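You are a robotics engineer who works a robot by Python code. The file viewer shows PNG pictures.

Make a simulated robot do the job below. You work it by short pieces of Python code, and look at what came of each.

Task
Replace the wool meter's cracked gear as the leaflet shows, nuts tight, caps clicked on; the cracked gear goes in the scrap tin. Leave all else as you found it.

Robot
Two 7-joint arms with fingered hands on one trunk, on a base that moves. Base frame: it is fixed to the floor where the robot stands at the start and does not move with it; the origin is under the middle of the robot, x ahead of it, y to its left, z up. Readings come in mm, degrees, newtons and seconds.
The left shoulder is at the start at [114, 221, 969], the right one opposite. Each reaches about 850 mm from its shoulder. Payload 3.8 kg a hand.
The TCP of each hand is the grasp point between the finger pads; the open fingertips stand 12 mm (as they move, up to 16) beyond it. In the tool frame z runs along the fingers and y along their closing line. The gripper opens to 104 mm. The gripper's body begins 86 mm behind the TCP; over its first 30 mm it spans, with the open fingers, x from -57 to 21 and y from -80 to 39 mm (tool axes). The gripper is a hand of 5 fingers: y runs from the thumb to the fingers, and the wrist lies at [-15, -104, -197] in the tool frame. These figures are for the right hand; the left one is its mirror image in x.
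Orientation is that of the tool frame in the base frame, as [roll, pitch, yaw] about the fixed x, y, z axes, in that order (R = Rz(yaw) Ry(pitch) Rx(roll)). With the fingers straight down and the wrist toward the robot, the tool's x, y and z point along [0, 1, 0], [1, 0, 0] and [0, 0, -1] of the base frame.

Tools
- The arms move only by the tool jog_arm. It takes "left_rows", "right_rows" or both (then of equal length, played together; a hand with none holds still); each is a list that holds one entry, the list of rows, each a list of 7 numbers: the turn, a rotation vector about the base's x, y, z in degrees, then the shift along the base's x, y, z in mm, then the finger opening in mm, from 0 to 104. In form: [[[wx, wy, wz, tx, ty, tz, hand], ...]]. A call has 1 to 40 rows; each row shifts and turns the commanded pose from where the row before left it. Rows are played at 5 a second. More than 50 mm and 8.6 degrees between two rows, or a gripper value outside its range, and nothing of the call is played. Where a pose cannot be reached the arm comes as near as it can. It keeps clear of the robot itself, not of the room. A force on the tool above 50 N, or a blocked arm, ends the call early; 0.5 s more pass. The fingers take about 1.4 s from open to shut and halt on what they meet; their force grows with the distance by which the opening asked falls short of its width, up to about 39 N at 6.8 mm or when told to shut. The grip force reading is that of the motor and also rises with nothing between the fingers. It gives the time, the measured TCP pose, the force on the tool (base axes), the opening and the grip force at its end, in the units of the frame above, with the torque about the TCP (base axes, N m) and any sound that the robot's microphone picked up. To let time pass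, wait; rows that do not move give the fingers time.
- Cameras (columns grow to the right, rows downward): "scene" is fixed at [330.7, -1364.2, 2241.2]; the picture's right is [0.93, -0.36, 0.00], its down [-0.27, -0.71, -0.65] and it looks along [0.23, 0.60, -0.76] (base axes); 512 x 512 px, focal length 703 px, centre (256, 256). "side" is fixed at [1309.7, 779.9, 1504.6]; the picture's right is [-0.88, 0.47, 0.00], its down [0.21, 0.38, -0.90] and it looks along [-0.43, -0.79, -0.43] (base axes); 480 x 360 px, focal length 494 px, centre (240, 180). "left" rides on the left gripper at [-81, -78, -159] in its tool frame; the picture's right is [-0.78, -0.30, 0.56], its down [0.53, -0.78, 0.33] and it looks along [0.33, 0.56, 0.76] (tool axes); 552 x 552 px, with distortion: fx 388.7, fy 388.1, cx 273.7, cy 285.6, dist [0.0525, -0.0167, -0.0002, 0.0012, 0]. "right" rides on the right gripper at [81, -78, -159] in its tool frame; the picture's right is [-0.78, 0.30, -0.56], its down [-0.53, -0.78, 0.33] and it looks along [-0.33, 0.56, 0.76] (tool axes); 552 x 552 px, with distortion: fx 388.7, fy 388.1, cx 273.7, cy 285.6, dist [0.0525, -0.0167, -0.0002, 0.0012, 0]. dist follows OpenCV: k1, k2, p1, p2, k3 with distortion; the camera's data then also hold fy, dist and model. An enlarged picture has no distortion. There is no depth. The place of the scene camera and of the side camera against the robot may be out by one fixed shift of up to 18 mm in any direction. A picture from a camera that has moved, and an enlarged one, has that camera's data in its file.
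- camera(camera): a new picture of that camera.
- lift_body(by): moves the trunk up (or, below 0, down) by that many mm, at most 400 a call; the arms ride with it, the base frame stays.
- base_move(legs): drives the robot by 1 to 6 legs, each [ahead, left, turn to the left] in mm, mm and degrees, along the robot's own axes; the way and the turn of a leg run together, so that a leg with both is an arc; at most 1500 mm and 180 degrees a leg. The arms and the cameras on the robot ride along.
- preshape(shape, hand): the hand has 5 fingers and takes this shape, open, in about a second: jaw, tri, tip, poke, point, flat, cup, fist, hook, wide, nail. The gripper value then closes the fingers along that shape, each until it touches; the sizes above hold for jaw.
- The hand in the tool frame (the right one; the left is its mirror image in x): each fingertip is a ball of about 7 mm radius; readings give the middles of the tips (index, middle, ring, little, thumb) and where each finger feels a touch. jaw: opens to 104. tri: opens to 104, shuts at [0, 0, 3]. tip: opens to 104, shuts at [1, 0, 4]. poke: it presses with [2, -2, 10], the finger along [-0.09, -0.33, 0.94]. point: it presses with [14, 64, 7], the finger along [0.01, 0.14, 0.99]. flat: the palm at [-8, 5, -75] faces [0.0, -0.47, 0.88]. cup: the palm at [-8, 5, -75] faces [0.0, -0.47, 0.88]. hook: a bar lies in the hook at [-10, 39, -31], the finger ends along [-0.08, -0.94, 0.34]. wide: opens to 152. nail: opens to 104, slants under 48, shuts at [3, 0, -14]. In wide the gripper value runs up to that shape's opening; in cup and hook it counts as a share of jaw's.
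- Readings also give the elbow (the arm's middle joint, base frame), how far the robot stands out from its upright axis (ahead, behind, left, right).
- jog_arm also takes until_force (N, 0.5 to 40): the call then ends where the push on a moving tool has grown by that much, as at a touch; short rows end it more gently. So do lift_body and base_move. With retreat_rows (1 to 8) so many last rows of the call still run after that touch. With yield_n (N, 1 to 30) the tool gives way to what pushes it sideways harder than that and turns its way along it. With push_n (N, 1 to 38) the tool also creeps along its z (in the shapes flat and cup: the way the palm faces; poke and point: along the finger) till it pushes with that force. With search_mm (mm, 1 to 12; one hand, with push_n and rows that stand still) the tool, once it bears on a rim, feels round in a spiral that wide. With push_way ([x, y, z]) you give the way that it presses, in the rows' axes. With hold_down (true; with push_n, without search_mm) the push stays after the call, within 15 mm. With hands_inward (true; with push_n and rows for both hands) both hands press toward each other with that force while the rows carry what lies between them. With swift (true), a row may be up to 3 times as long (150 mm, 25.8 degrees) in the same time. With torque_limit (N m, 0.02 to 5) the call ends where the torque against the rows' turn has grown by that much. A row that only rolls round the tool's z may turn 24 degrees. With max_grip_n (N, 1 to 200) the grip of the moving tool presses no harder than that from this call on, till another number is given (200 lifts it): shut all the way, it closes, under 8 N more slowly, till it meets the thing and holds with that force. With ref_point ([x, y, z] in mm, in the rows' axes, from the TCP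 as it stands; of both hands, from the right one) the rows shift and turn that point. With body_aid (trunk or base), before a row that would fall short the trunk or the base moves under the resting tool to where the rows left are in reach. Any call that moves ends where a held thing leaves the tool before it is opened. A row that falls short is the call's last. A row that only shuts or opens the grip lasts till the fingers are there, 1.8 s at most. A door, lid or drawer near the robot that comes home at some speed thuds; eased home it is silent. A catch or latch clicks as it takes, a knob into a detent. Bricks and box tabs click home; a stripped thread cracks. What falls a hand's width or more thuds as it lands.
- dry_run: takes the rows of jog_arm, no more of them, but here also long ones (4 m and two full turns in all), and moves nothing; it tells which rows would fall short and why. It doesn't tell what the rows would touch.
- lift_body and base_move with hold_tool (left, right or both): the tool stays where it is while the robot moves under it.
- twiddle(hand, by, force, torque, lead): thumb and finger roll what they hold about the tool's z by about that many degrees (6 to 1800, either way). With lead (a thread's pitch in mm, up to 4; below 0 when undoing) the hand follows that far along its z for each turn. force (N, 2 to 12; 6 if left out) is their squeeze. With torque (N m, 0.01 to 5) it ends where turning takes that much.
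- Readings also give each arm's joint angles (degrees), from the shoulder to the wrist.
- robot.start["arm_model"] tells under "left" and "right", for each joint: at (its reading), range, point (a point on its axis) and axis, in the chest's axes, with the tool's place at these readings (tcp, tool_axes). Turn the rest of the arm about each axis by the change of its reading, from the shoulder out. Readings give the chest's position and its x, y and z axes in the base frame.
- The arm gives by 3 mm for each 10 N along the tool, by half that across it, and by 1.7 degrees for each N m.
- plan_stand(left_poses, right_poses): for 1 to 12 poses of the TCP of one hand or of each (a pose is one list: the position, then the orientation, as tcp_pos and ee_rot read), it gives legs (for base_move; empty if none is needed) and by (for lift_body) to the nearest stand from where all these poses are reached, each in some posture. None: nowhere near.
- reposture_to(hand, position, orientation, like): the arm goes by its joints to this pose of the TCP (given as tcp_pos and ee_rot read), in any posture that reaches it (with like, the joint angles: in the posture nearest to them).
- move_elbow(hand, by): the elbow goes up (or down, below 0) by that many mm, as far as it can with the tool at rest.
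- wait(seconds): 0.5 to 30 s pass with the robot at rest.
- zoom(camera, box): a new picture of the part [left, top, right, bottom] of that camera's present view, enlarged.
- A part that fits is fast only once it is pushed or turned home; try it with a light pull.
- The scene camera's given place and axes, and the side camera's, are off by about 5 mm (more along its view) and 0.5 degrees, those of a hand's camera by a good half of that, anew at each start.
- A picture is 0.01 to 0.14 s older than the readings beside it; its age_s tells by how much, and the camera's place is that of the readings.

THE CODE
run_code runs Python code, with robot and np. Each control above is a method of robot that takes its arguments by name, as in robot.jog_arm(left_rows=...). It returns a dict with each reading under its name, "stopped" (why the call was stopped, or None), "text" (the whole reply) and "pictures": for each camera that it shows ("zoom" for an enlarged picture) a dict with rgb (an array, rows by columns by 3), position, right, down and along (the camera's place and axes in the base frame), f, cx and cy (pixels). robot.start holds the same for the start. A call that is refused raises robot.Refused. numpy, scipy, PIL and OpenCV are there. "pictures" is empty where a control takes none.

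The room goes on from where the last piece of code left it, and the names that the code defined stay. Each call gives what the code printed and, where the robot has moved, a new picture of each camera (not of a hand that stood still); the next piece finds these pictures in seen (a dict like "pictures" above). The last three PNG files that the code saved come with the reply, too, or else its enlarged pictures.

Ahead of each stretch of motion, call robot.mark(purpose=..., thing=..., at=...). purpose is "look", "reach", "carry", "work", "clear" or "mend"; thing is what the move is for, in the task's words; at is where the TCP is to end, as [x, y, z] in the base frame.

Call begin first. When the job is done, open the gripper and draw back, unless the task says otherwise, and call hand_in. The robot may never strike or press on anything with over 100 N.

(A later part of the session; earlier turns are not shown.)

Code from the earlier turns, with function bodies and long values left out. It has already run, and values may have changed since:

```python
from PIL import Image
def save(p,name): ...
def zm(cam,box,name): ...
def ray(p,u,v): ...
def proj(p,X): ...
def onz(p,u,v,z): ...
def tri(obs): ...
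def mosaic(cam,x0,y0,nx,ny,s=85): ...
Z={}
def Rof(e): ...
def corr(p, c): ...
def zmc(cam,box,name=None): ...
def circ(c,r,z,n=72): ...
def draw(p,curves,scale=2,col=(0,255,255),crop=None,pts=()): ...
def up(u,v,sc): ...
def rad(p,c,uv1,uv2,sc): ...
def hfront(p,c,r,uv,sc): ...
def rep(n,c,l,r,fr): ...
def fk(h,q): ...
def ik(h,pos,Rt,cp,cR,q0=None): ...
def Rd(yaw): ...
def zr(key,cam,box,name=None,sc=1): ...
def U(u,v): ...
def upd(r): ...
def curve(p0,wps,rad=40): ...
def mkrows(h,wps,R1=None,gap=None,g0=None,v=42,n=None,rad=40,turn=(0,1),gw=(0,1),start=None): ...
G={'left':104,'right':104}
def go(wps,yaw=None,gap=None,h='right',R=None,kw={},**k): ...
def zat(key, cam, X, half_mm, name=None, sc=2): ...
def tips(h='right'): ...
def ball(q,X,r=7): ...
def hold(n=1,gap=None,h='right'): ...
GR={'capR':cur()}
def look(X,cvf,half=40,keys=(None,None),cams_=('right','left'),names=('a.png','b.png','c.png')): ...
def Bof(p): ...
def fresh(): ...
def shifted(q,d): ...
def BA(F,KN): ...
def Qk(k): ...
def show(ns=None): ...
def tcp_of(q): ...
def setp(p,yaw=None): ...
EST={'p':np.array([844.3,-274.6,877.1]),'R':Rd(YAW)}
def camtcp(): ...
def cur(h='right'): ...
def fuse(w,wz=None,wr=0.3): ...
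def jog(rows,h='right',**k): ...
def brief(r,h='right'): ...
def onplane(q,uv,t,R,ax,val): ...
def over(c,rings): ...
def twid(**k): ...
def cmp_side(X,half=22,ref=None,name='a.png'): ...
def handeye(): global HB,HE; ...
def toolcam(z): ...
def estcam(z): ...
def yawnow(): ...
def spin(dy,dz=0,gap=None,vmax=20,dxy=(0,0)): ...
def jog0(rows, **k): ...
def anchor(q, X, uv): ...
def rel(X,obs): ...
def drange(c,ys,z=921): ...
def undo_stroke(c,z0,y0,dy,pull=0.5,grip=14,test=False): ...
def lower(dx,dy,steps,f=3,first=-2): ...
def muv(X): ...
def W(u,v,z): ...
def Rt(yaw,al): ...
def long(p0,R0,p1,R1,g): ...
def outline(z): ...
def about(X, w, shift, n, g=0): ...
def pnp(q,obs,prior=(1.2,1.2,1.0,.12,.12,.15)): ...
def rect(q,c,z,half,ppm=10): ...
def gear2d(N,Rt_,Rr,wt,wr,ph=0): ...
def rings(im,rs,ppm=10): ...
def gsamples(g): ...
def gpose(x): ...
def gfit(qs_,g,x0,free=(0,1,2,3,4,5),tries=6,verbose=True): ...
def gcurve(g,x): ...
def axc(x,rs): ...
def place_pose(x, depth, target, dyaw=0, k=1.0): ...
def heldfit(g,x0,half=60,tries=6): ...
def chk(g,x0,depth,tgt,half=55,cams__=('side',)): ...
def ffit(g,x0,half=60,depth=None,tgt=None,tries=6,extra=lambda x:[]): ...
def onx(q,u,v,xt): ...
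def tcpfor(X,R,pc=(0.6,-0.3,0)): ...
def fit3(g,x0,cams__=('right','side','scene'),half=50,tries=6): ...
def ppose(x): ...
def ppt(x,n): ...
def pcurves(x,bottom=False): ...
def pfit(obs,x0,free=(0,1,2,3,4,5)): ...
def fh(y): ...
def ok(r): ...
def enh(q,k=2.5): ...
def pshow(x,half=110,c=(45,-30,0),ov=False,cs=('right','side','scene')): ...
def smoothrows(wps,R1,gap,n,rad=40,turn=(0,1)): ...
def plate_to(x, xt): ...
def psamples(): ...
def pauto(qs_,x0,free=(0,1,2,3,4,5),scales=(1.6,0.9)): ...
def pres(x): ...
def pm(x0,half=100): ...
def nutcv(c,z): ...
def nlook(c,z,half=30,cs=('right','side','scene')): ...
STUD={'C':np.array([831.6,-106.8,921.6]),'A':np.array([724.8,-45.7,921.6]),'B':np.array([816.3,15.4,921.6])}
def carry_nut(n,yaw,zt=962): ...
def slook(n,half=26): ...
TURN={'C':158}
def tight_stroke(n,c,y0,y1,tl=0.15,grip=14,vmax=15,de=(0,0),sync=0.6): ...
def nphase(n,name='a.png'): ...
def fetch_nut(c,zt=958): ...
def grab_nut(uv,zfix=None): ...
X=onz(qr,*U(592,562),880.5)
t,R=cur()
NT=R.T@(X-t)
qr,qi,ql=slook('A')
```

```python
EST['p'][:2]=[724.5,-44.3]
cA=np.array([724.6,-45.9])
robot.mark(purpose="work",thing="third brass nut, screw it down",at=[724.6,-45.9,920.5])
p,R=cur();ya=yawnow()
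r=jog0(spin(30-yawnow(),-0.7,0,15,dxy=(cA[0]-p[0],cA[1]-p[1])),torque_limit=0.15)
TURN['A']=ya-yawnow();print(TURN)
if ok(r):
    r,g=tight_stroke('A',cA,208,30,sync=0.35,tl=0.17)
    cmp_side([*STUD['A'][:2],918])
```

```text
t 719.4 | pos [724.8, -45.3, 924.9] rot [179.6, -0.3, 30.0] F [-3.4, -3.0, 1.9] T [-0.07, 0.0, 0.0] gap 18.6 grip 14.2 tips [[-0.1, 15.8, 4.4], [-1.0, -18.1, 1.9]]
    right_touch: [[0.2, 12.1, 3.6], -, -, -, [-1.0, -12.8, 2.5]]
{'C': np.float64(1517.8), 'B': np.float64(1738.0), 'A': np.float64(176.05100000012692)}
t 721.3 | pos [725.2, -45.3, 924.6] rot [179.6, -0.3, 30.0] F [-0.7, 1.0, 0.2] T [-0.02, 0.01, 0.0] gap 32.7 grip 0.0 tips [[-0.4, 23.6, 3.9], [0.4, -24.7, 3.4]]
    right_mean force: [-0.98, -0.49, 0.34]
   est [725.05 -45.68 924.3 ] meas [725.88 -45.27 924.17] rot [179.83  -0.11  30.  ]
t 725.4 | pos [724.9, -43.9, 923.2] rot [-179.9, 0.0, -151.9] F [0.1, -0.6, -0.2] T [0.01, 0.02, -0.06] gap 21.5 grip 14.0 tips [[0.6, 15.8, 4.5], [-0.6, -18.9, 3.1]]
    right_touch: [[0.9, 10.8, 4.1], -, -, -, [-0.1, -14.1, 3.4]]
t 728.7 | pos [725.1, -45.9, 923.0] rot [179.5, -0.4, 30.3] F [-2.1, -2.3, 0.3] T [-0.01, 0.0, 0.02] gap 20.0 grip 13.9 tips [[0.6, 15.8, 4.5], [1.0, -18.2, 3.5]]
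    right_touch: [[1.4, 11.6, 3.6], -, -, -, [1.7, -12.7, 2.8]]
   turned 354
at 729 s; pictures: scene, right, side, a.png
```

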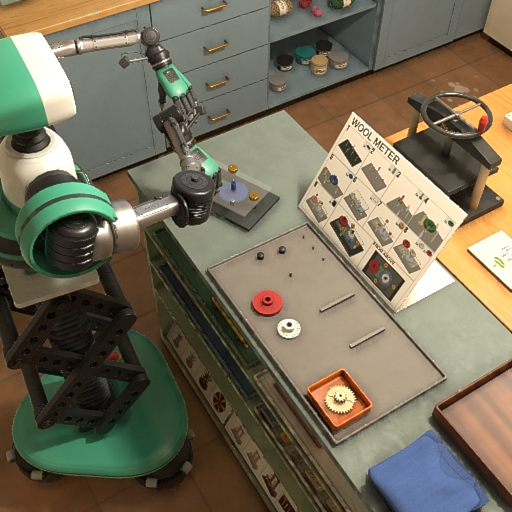

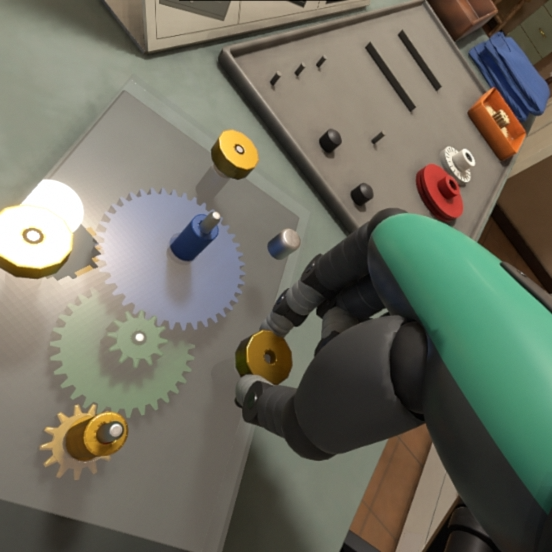

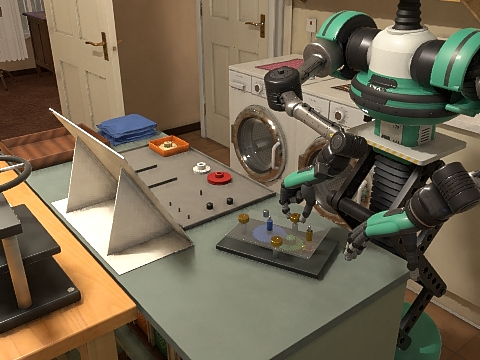

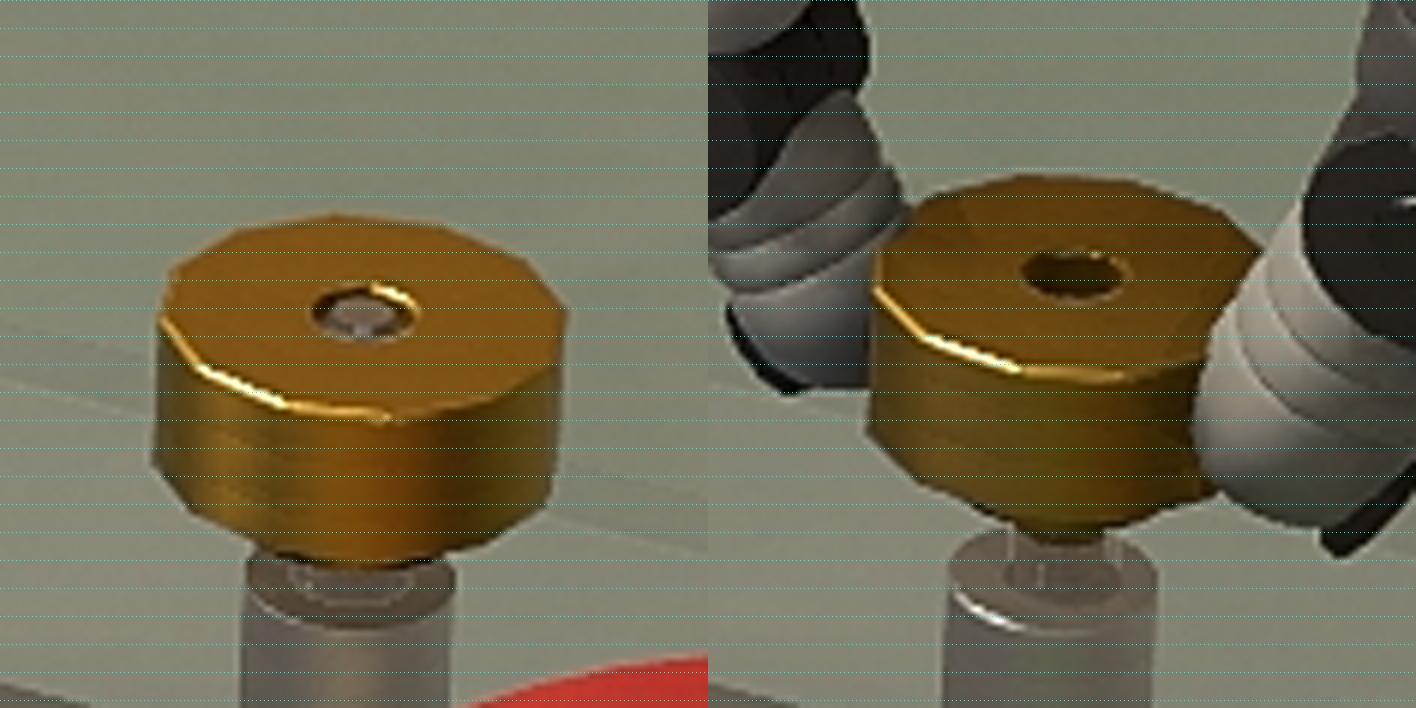

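```python
for i in range(3):
    r,g=tight_stroke('A',cA,208,30,sync=0.35,tl=0.17)
    if not g: break
cmp_side([*STUD['A'][:2],918])
```

```text
t 730.2 | pos [722.8, -43.3, 921.9] rot [179.9, 0.3, 30.2] F [0.2, 0.7, -0.4] T [-0.02, -0.03, 0.0] gap 36.7 grip 0.1 tips [[1.0, 24.3, 3.1], [0.3, -24.4, 2.9]]
    right_mean force: [-0.63, -1.32, -0.15]
   est [724.41 -45.14 923.42] meas [724.07 -43.73 922.86] rot [179.85   0.04  30.07]
t 734.7 | pos [722.9, -43.8, 921.7] rot [179.6, 0.1, -151.8] F [0.9, 0.4, 0.1] T [0.0, 0.0, -0.01] gap 22.6 grip 14.4 tips [[0.0, 15.8, 3.1], [0.5, -18.9, 3.0]]
    right_touch: [[0.0, 11.2, 3.1], -, -, -, [-0.2, -13.6, 3.0]]
t 738.0 | pos [725.1, -45.4, 922.4] rot [179.7, -0.4, 30.3] F [-2.8, -1.7, -0.9] T [0.02, -0.06, 0.02] gap 19.7 grip 14.1 tips [[-0.4, 15.8, 3.6], [-0.3, -18.8, 2.5]]
    right_touch: [[-0.8, 12.2, 3.1], -, -, -, [1.0, -13.3, 2.2]]
   turned 532
t 739.5 | pos [724.1, -45.1, 922.5] rot [180.0, 0.1, 30.1] F [0.2, -0.3, 0.5] T [-0.01, -0.01, -0.03] gap 31.3 grip 0.1 tips [[0.1, 23.9, 3.8], [-0.2, -24.5, 2.7]]
    right_mean force: [-0.53, -0.42, -0.13]
   est [724.88 -45.63 922.88] meas [725.39 -45.12 922.25] rot [179.9    0.06  30.03]
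t 743.5 | pos [723.9, -45.0, 923.6] rot [179.9, 0.0, -151.9] F [0.7, 0.2, 0.4] T [-0.02, 0.0, -0.03] gap 18.2 grip 14.4 tips [[-0.2, 15.5, 4.2], [-1.1, -18.1, 3.5]]
    right_touch: [[0.3, 12.2, 4.5], -, -, -, [0.4, -13.2, 2.6]]
t 746.7 | pos [724.5, -46.4, 922.8] rot [179.7, -0.5, 30.0] F [-1.0, -1.5, 0.5] T [0.01, 0.0, -0.01] gap 18.3 grip 14.1 tips [[1.2, 15.6, 4.6], [-1.1, -18.1, 3.5]]
    right_touch: [[2.0, 12.0, 3.9], -, -, -, [-0.1, -12.6, 2.8]]
   turned 710
t 748.2 | pos [725.1, -44.7, 923.1] rot [179.8, -0.2, 30.1] F [-0.8, 0.1, 0.2] T [0.0, 0.02, 0.01] gap 35.1 grip 0.1 tips [[0.8, 22.9, 4.0], [0.7, -25.5, 2.2]]
    right_mean force: [0.08, -0.55, 0.11]
   est [724.99 -45.43 922.8 ] meas [725.72 -44.55 922.95] rot [179.87  -0.03  30.03]
t 752.3 | pos [724.3, -45.3, 922.9] rot [179.6, 0.0, -151.9] F [1.2, 0.3, -0.4] T [0.0, -0.01, -0.04] gap 23.0 grip 13.2 tips [[0.5, 16.8, 3.4], [0.0, -17.3, 2.7]]
    right_touch: [[-0.3, 12.8, 2.9], -, -, -, [0.1, -12.9, 4.1]]
t 755.6 | pos [723.9, -46.2, 922.7] rot [179.8, 0.3, 30.1] F [1.0, 2.6, 1.0] T [0.02, 0.01, 0.02] gap 21.5 grip 13.8 tips [[0.0, 17.1, 4.3], [0.0, -17.3, 2.7]]
    right_touch: [[-0.5, 12.8, 5.2], -, -, -, [1.0, -13.9, 2.8]]
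   turned 888
at 756 s; pictures: scene, side, a.png
```

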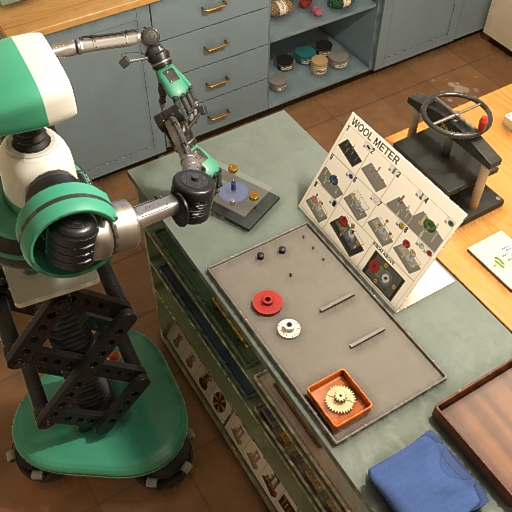

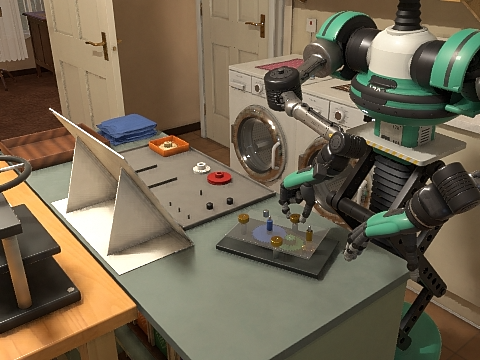

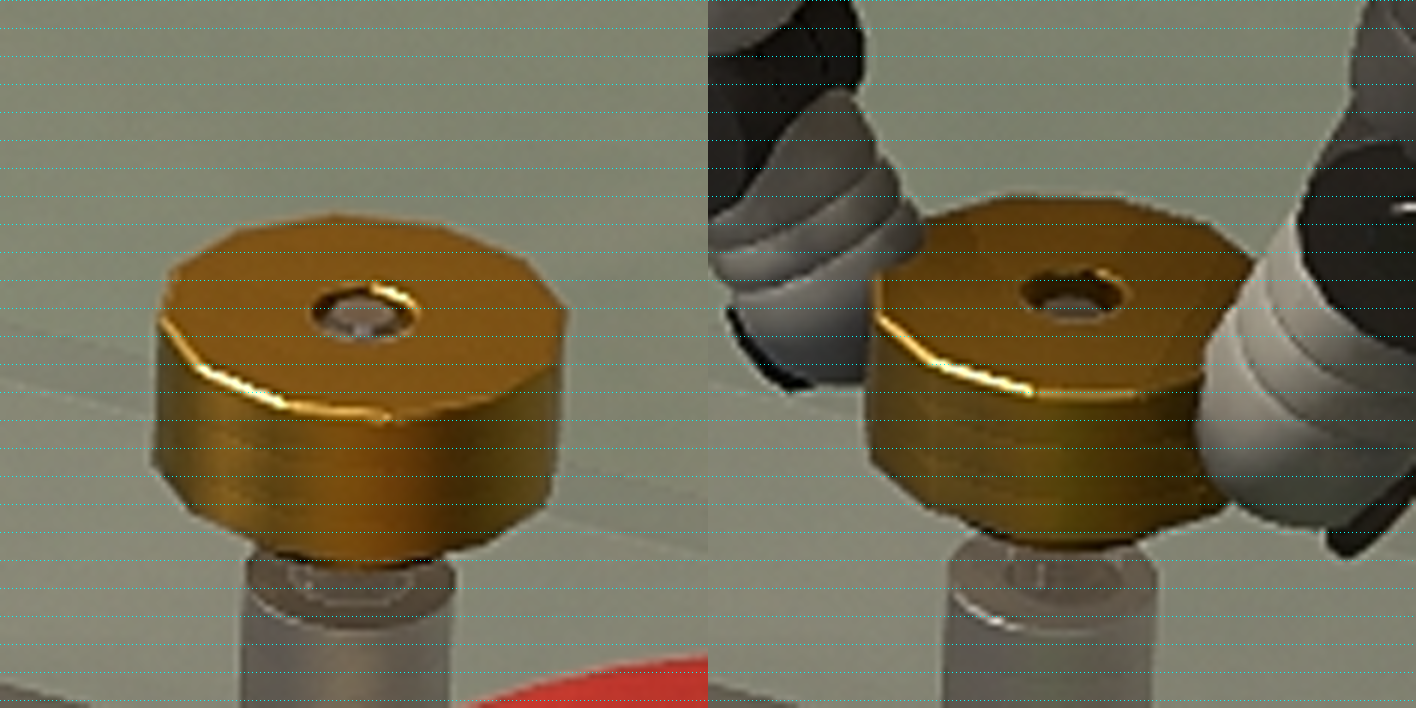

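```python
for i in range(2):
    r,g=tight_stroke('A',cA,208,30,sync=0.35,tl=0.17)
    if not g: break
cmp_side([*STUD['A'][:2],918])
```

```text
t 757.1 | pos [725.0, -45.3, 924.3] rot [179.7, 0.3, 30.1] F [0.0, 0.2, 0.1] T [-0.01, -0.02, 0.0] gap 33.4 grip 0.0 tips [[-0.4, 24.2, 3.7], [0.5, -24.0, 3.4]]
    right_mean force: [0.29, 0.71, -0.66]
   est [725.   -45.7  922.83] meas [725.76 -45.33 923.92] rot [179.81   0.08  30.04]
t 761.2 | pos [723.7, -46.4, 922.8] rot [179.8, 0.1, -151.9] F [0.1, 0.6, 1.2] T [0.01, 0.01, 0.0] gap 22.1 grip 14.5 tips [[1.9, 16.8, 4.0], [-0.3, -18.5, 3.0]]
    right_touch: [[0.8, 13.0, 4.0], -, -, -, [0.6, -12.6, 3.0]]
t 764.4 | pos [723.4, -46.5, 923.0] rot [179.7, 0.2, 30.1] F [0.2, 3.6, 0.6] T [-0.04, 0.01, 0.0] gap 20.7 grip 13.7 tips [[0.3, 17.4, 4.2], [1.5, -18.2, 2.5]]
    right_touch: [[0.5, 12.0, 3.6], -, -, -, [2.8, -13.0, 3.1]]
   turned 1066
t 765.9 | pos [723.7, -46.7, 922.5] rot [179.9, 0.1, 30.2] F [-0.6, 1.0, 0.1] T [0.02, -0.01, 0.01] gap 33.3 grip 0.1 tips [[-0.2, 23.4, 3.6], [1.2, -25.0, 4.1]]
    right_mean force: [0.47, 1.32, -0.15]
   est [724.47 -46.05 922.  ] meas [724.23 -46.32 922.49] rot [179.84   0.09  30.07]
t 770.0 | pos [725.0, -45.8, 921.9] rot [179.8, 0.0, -152.1] F [0.8, -0.9, -0.6] T [-0.02, 0.0, 0.01] gap 20.8 grip 14.2 tips [[0.7, 17.1, 4.3], [-0.6, -18.4, 2.7]]
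    right_touch: [[-0.1, 12.5, 4.1], -, -, -, [0.0, -12.4, 3.3]]
t 773.2 | pos [724.5, -44.6, 921.8] rot [179.9, 0.4, 30.0] F [0.3, 1.2, 0.6] T [0.04, -0.02, 0.05] gap 18.4 grip 14.1 tips [[0.7, 17.1, 4.3], [0.1, -17.2, 2.5]]
    right_touch: [[-0.1, 12.4, 4.1], -, -, -, [1.3, -11.1, 2.6]]
   turned 1244
at 773 s; pictures: scene, side, a.png
```

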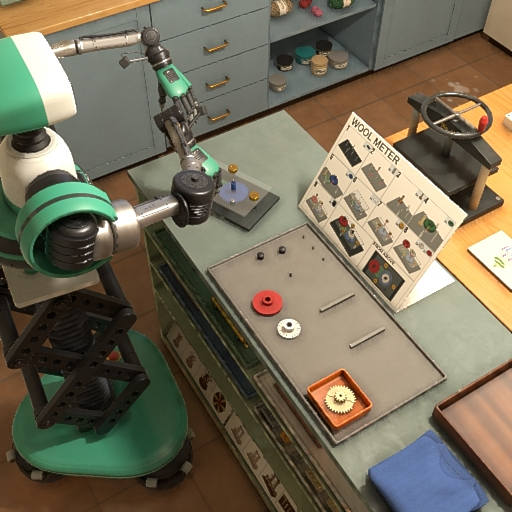

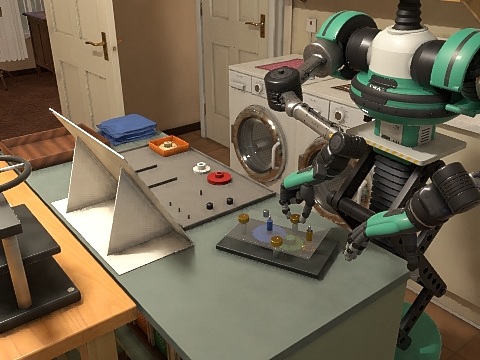

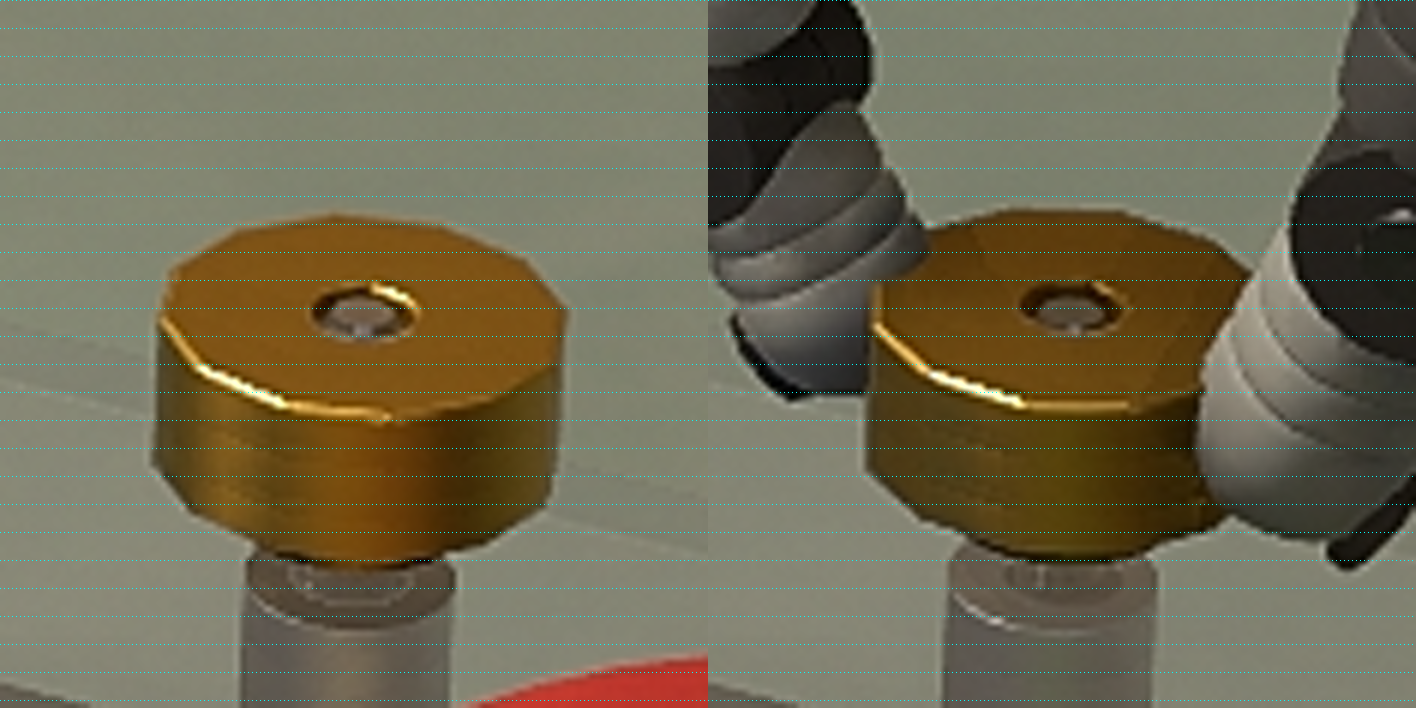

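```python
r,g=tight_stroke('A',cA,208,30,sync=0.5,tl=0.15,vmax=12)
cmp_side([*STUD['A'][:2],918])
```

```text
t 774.7 | pos [724.5, -44.7, 921.7] rot [179.8, 0.2, 30.3] F [0.3, 0.6, 0.9] T [0.0, 0.0, 0.01] gap 30.8 grip 0.0 tips [[-0.3, 22.9, 3.9], [-0.1, -24.4, 3.4]]
    right_mean force: [0.09, 0.22, 0.34]
   est [724.8  -45.28 921.56] meas [725.   -44.66 921.87] rot [179.82   0.14  30.15]
t 778.6 | pos [723.1, -46.3, 922.2] rot [179.7, -0.1, -152.1] F [-1.0, -0.8, 0.9] T [-0.01, 0.03, 0.02] gap 16.7 grip 14.2 tips [[1.0, 16.1, 3.9], [-0.7, -18.2, 3.2]]
    right_touch: [[-0.3, 11.8, 3.7], -, -, -, [0.6, -13.4, 3.0]]
t 782.5 | pos [724.6, -43.8, 921.7] rot [179.9, 0.0, 29.8] F [1.8, 1.2, 0.7] T [0.04, -0.04, 0.04] gap 15.1 grip 13.8 tips [[0.3, 15.9, 4.2], [-0.7, -18.2, 3.2]]
    right_touch: [[1.2, 11.8, 3.6], -, -, -, [0.0, -12.1, 1.9]]
   turned 1422
at 782 s; pictures: scene, side, a.png
```

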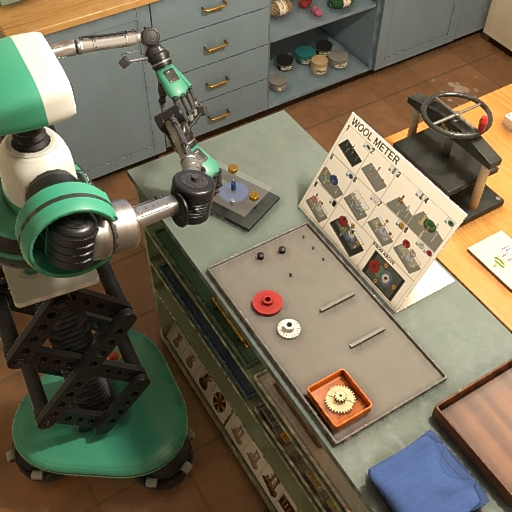

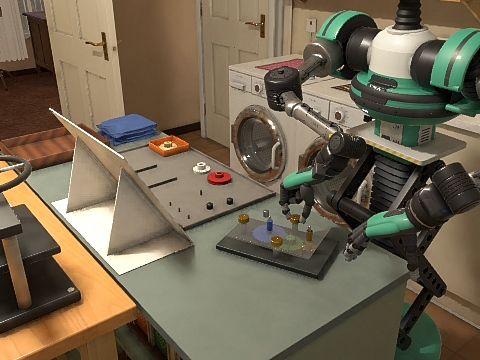

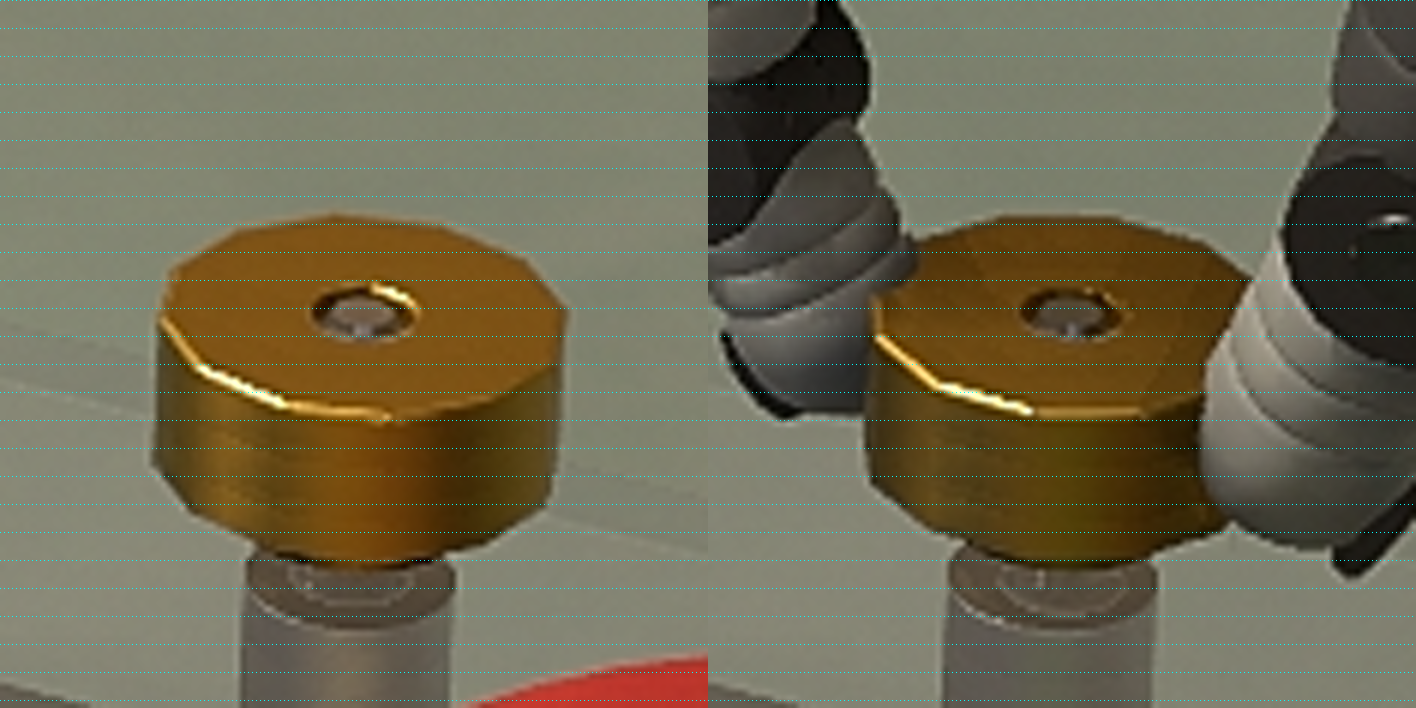

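```python
TURN['A']=1540
r,g=tight_stroke('A',cA,175,75,sync=0.6,tl=0.24,grip=16,vmax=4)
cmp_side([*STUD['A'][:2],918])
```

```text
t 784.0 | pos [724.4, -44.0, 921.6] rot [179.8, 0.0, 30.0] F [-0.7, 0.1, 0.3] T [-0.01, 0.0, 0.01] gap 33.3 grip 0.0 tips [[-0.5, 24.0, 4.0], [-0.4, -25.6, 3.0]]
    right_mean force: [0.75, 0.38, 0.02]
   est [725.47 -45.32 921.45] meas [726.05 -44.93 921.93] rot [179.81   0.06  30.  ]
t 787.7 | pos [724.1, -45.9, 920.2] rot [-179.9, 0.2, 174.8] F [1.0, 2.2, 0.2] T [0.01, 0.01, -0.01] gap 20.4 grip 16.4 tips [[0.3, 18.0, 3.3], [-0.2, -16.6, 2.9]]
    right_touch: [[-0.1, 14.0, 4.2], -, -, -, [-0.4, -11.3, 3.9]]
t 795.0 | pos [725.6, -46.0, 921.4] rot [179.6, -0.2, 91.5] F [-0.5, 2.4, 0.0] T [0.03, 0.01, 0.26] gap 18.8 grip 16.0 tips [[0.0, 17.0, 3.0], [0.0, -17.8, 2.7]]
    right_touch: [[-0.6, 13.3, 4.3], -, -, -, [1.3, -12.8, 3.0]]
    stopped in row 23 (right hand): the torque grew by the amount asked; the commanded pose is now the measured one
   est [725.02 -46.06 921.57] meas [725.45 -46.22 921.57] rot [179.6  -0.2  91.5]
   est [725.15 -46.11 921.57] meas [725.45 -46.22 921.57] rot [179.6  -0.2  91.5]
   turned 1624
at 795 s; pictures: scene, right, side, a.png
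```

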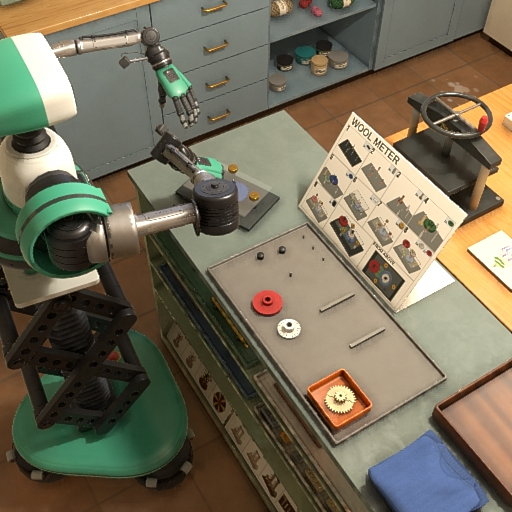

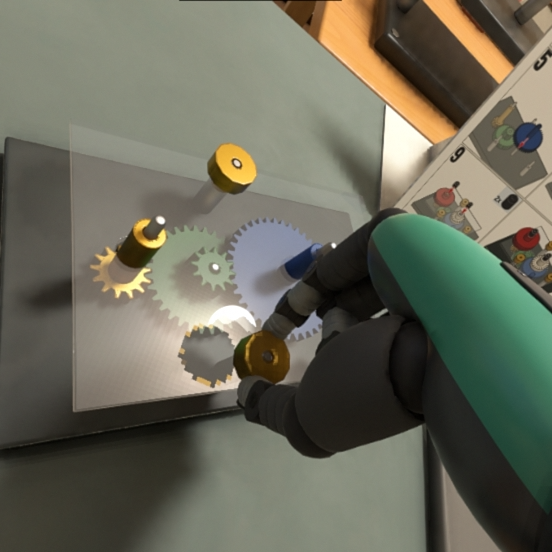

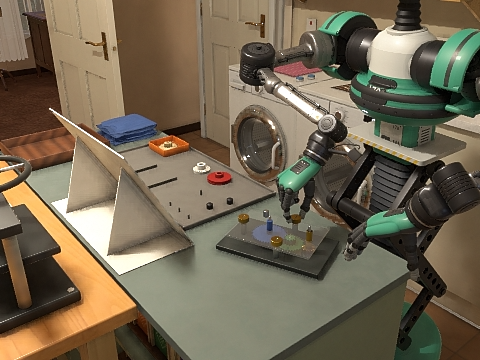

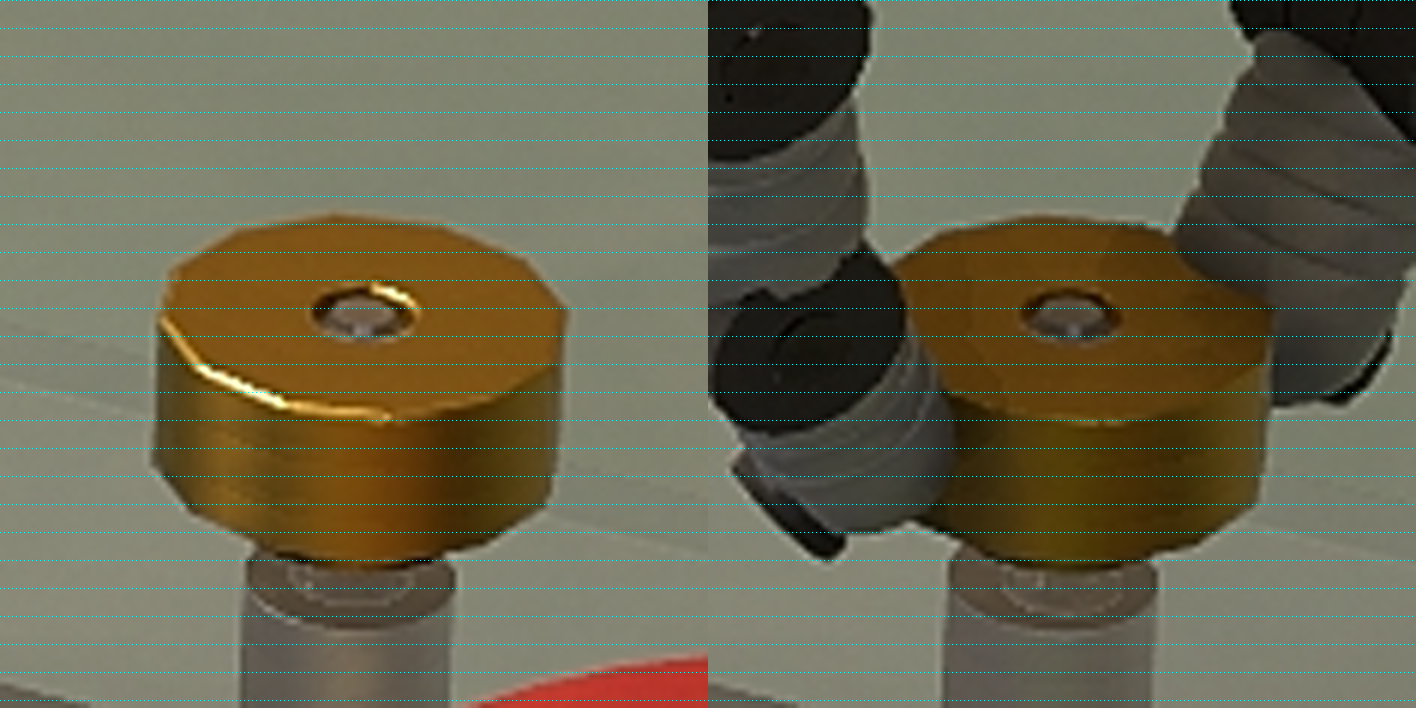

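```python
a=zat('d_sc','scene',[753,-463,878],75,'a.png');b=zat('d_si','side',[753,-463,878],75,'b.png')
print(Z.keys())
```

```text
dict_keys(['sc', 'si', 'r', 'sct', 'sit', 'l', 'sch', 'sih', 'sct2', 'r2', 'r3', 'l2', 'r4', 'r5', 'l3', 'r6', 'l4', 'r7', 'l5', 'si2', 't', 'tright', 'tleft', 'r8', 'l6', 'tside', 'r9', 'r10', 'l7', 'r11', 'r12', 'r13', 'tl', 'sp', 'spc', 'r14', 'plate1', 't2', 'r15', 'r16', 'sc3', 'tscene', 'hs', 'hi', 'hl', 'r17', 'tin', 'ms', 'mi', 'ml', 'msG', 'miG', 'ps', 'pi', 'tright2', 'tside2', 'tn', 'd_sc', 'd_si'])
at 795 s; pictures: a.png, b.png
```

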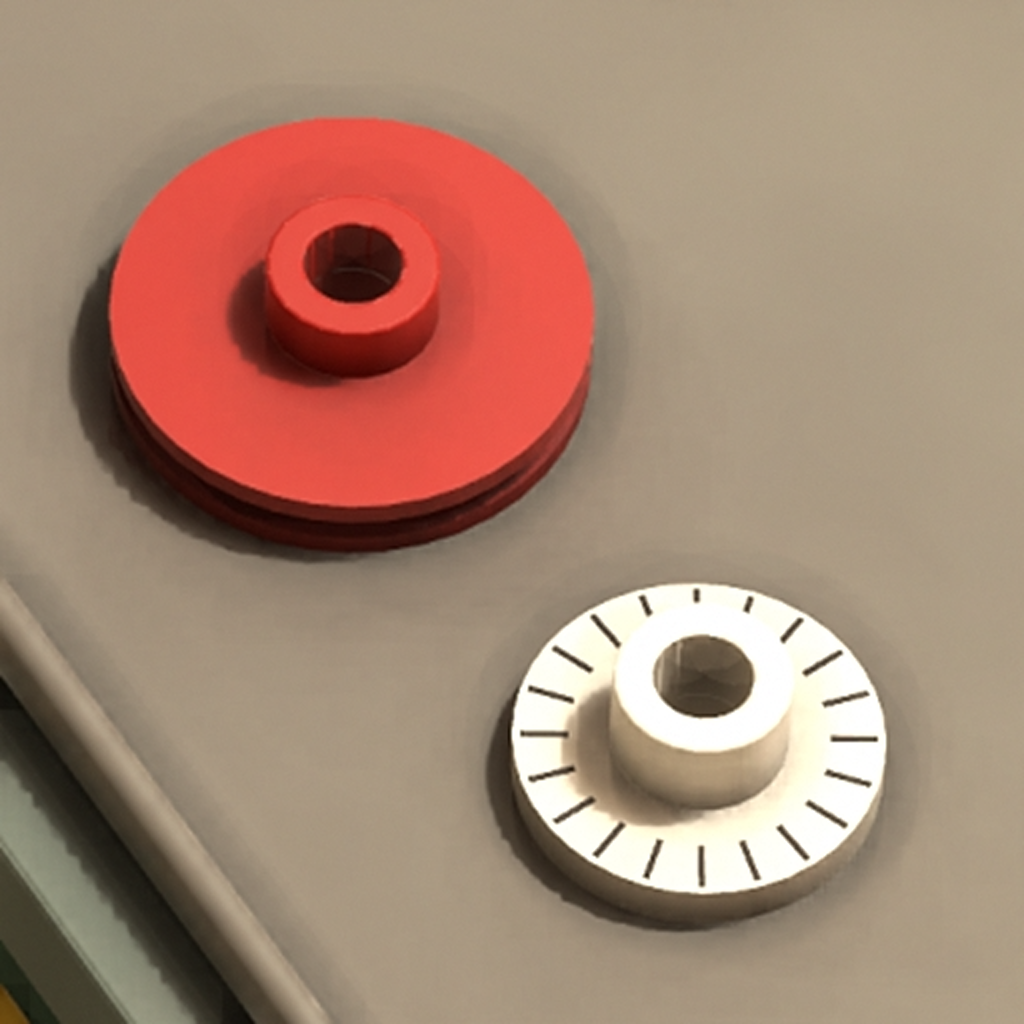

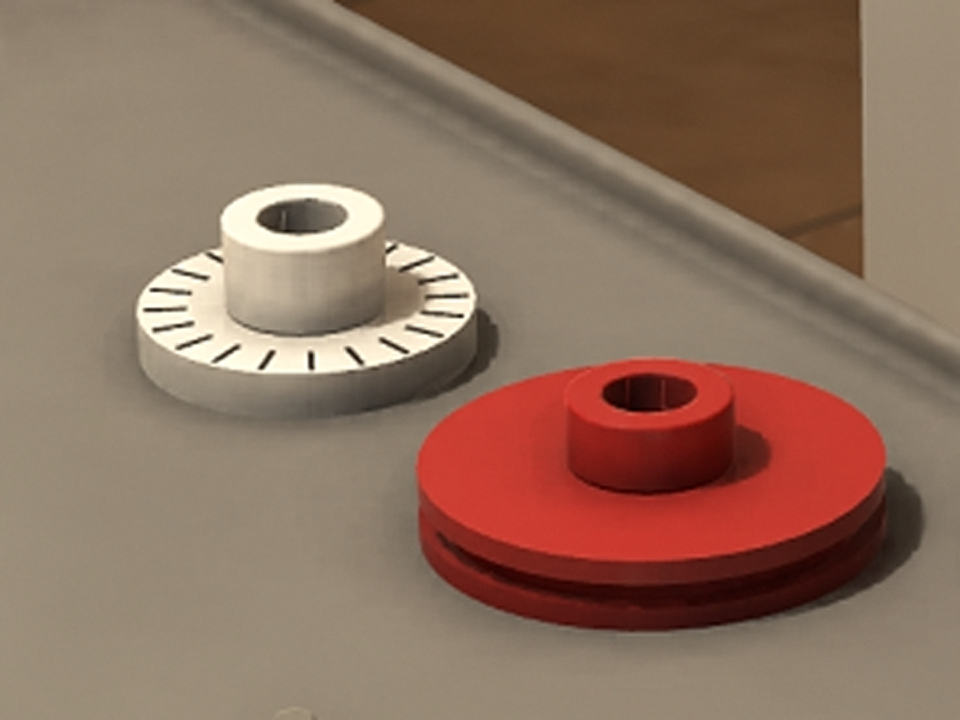

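```python
Xd,res=tri([(a,*U(704,676)),(b,*U(302,217))]);print(Xd,res)
Xr,res=tri([(a,*U(353,263)),(b,*U(650,392))]);print(Xr,res)
print(GR)
def dialcv(X,kind):
    z=X[2]
    if kind=='D': return [circ(X,13,z),circ(X,7.3,z),circ(X,13,z-16),circ(X,27,z-16),circ(X,27,z-24)]
    return [circ(X,13,z),circ(X,7.3,z),circ(X,13,z-11),circ(X,36,z-11),circ(X,36,z-24)]
Image.fromarray(draw(a,dialcv(Xd,'D')+dialcv(Xr,'R'),2)).save('a.png');Image.fromarray(draw(b,dialcv(Xd,'D')+dialcv(Xr,'R'),2)).save('b.png')
```

```text
[ 763.74 -505.42  889.31] [np.float64(0.235681743219038), np.float64(0.23568174321903898)]
[ 744.62 -418.42  889.34] [np.float64(0.18112426475708196), np.float64(0.1811242647572013)]
{'capR': (array([740. ,  30.3, 941.5]), array([[-0.16,  0.99,  0.01],
       [ 0.99,  0.16, -0.  ],
       [-0.01,  0.01, -1.  ]])), 'red': (array([739.83,  30.4 , 929.72]), array([[-0.16,  0.99,  0.  ],
       [ 0.99,  0.16,  0.  ],
       [ 0.  ,  0.  , -1.  ]])), 'dial': (array([794.2 , -49.37, 930.01]), array([[-0.16,  0.99, -0.  ],
       [ 0.99,  0.16, -0.  ],
       [-0.  , -0.  , -1.  ]])), 'plate': (array([ 771.9, -105.1,  920.3]), array([[-0.99,  0.16,  0.03],
       [ 0.17,  0.97,  0.15],
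       [-0.  ,  0.16, -0.99]])), 'blue': (array([794.6, -50.5, 924.5]), array([[-0.16,  0.99,  0.  ],
       [ 0.99,  0.16,  0.  ],
       [-0.  , -0.  , -1.  ]])), 'cream': (array([765.49,  -5.93, 896.28]), array([[-0.85,  0.53,  0.  ],
       [ 0.53,  0.85, -0.  ],
       [-0.  , -0.  , -1.  ]]))}
at 795 s; pictures: a.png, b.png
```

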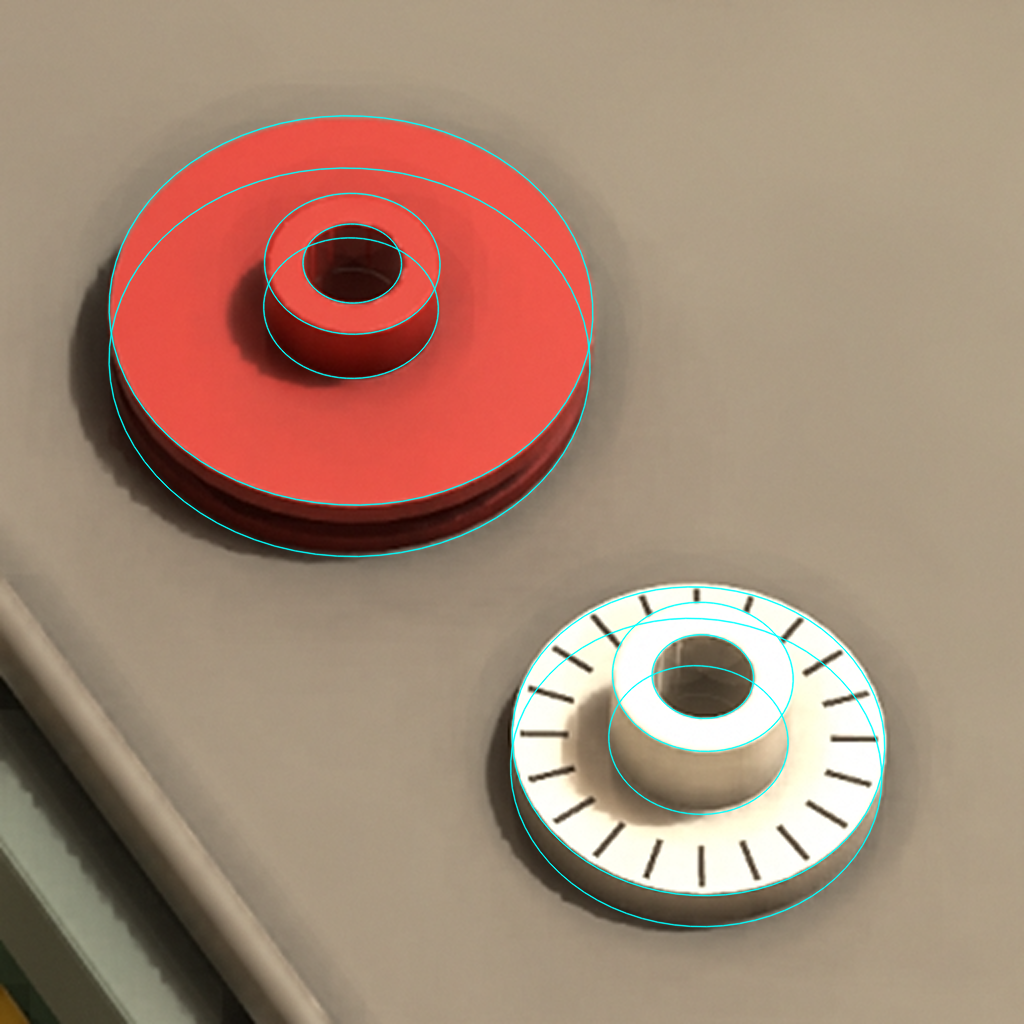

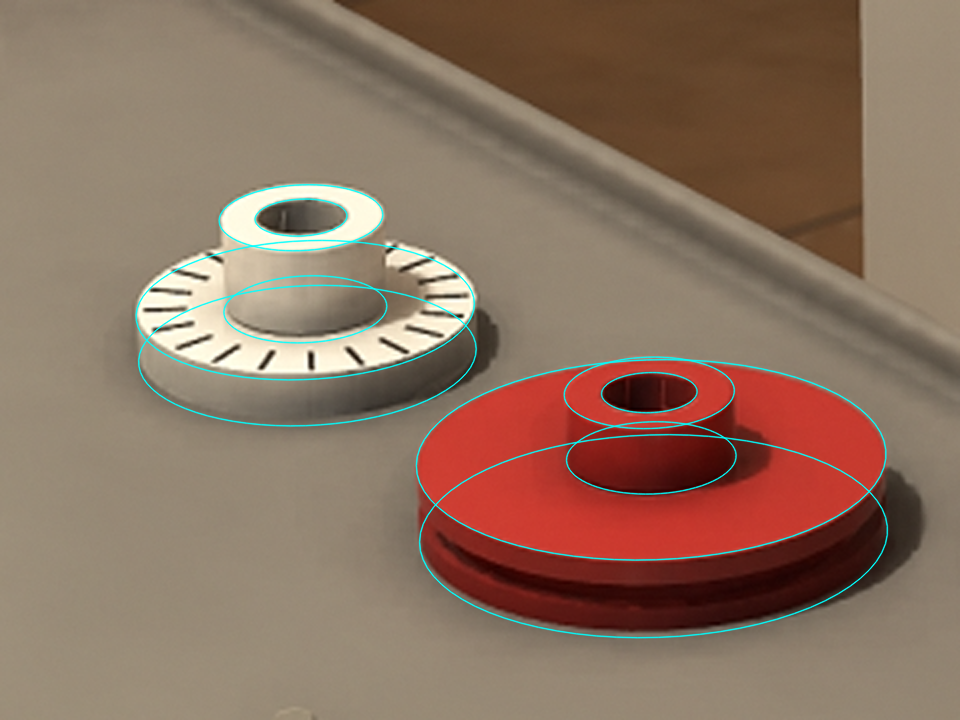

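```python
def wcv(X,kind):
    z=X[2]
    if kind=='D': return [circ(X,13,z),circ(X,7.3,z),circ(X,27,z-15),circ(X,27,z-23)]
    return [circ(X,13,z),circ(X,7.3,z),circ(X,36,z-11),circ(X,36,z-23)]
def wlook(X,kind,half=45,cs=('right','side','scene'),extra=[]):
    out=[]
    for cam,nm in zip(cs,('a.png','b.png','c.png')):
        q=zat('t'+cam,cam,[X[0],X[1],X[2]-10],half if cam=='right' else half*1.2)
        if cam=='right': q=estcam(Z['tright'])
        Image.fromarray(draw(q,wcv(X,kind)+extra,2)).save(nm);out.append(q)
    return out
p,_=cur();robot.mark(purpose='clear',thing='third brass nut',at=[p[0],p[1],965])
r=jog0(hold(1,33));fuse(0.7,0.7,0.7);p,_=cur()
T=tcpfor([763.2,-505.6,905],Rd(99),(0.4,-0.6,0))
robot.mark(purpose='reach',thing='white dial',at=[T[0],T[1],888.3])
r=go([[p[0],p[1],970],[T[0],T[1],958],T],99,36,rad=22,turn=(0.12,0.75))
qs=wlook([763.2,-505.6,889.3],'D',cs=('right','side'))
```

```text
t 796.5 | pos [725.4, -46.1, 921.4] rot [179.6, -0.2, 91.1] F [0.5, -0.4, -0.3] T [0.03, 0.0, 0.01] gap 31.4 grip 0.0 tips [[-0.3, 23.8, 3.9], [0.1, -25.1, 3.4]]
    right_mean force: [0.34, 0.43, 0.03]
   est [724.69 -45.75 921.26] meas [724.5  -45.6  921.13] rot [179.6   -0.2   91.22]
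t 800.2 | pos [763.1, -508.5, 904.9] rot [-180.0, -0.1, 98.9] F [0.3, 0.0, -0.2] T [0.0, 0.02, 0.0] gap 33.1 grip 0.0 tips [[0.2, 25.6, 3.7], [0.1, -25.1, 3.4]]
   est [ 763.46 -506.34  904.85] meas [ 762.28 -507.64  904.4 ] rot [180.    -0.03  98.97]
at 800 s; pictures: scene, right, side, a.png, b.png
```

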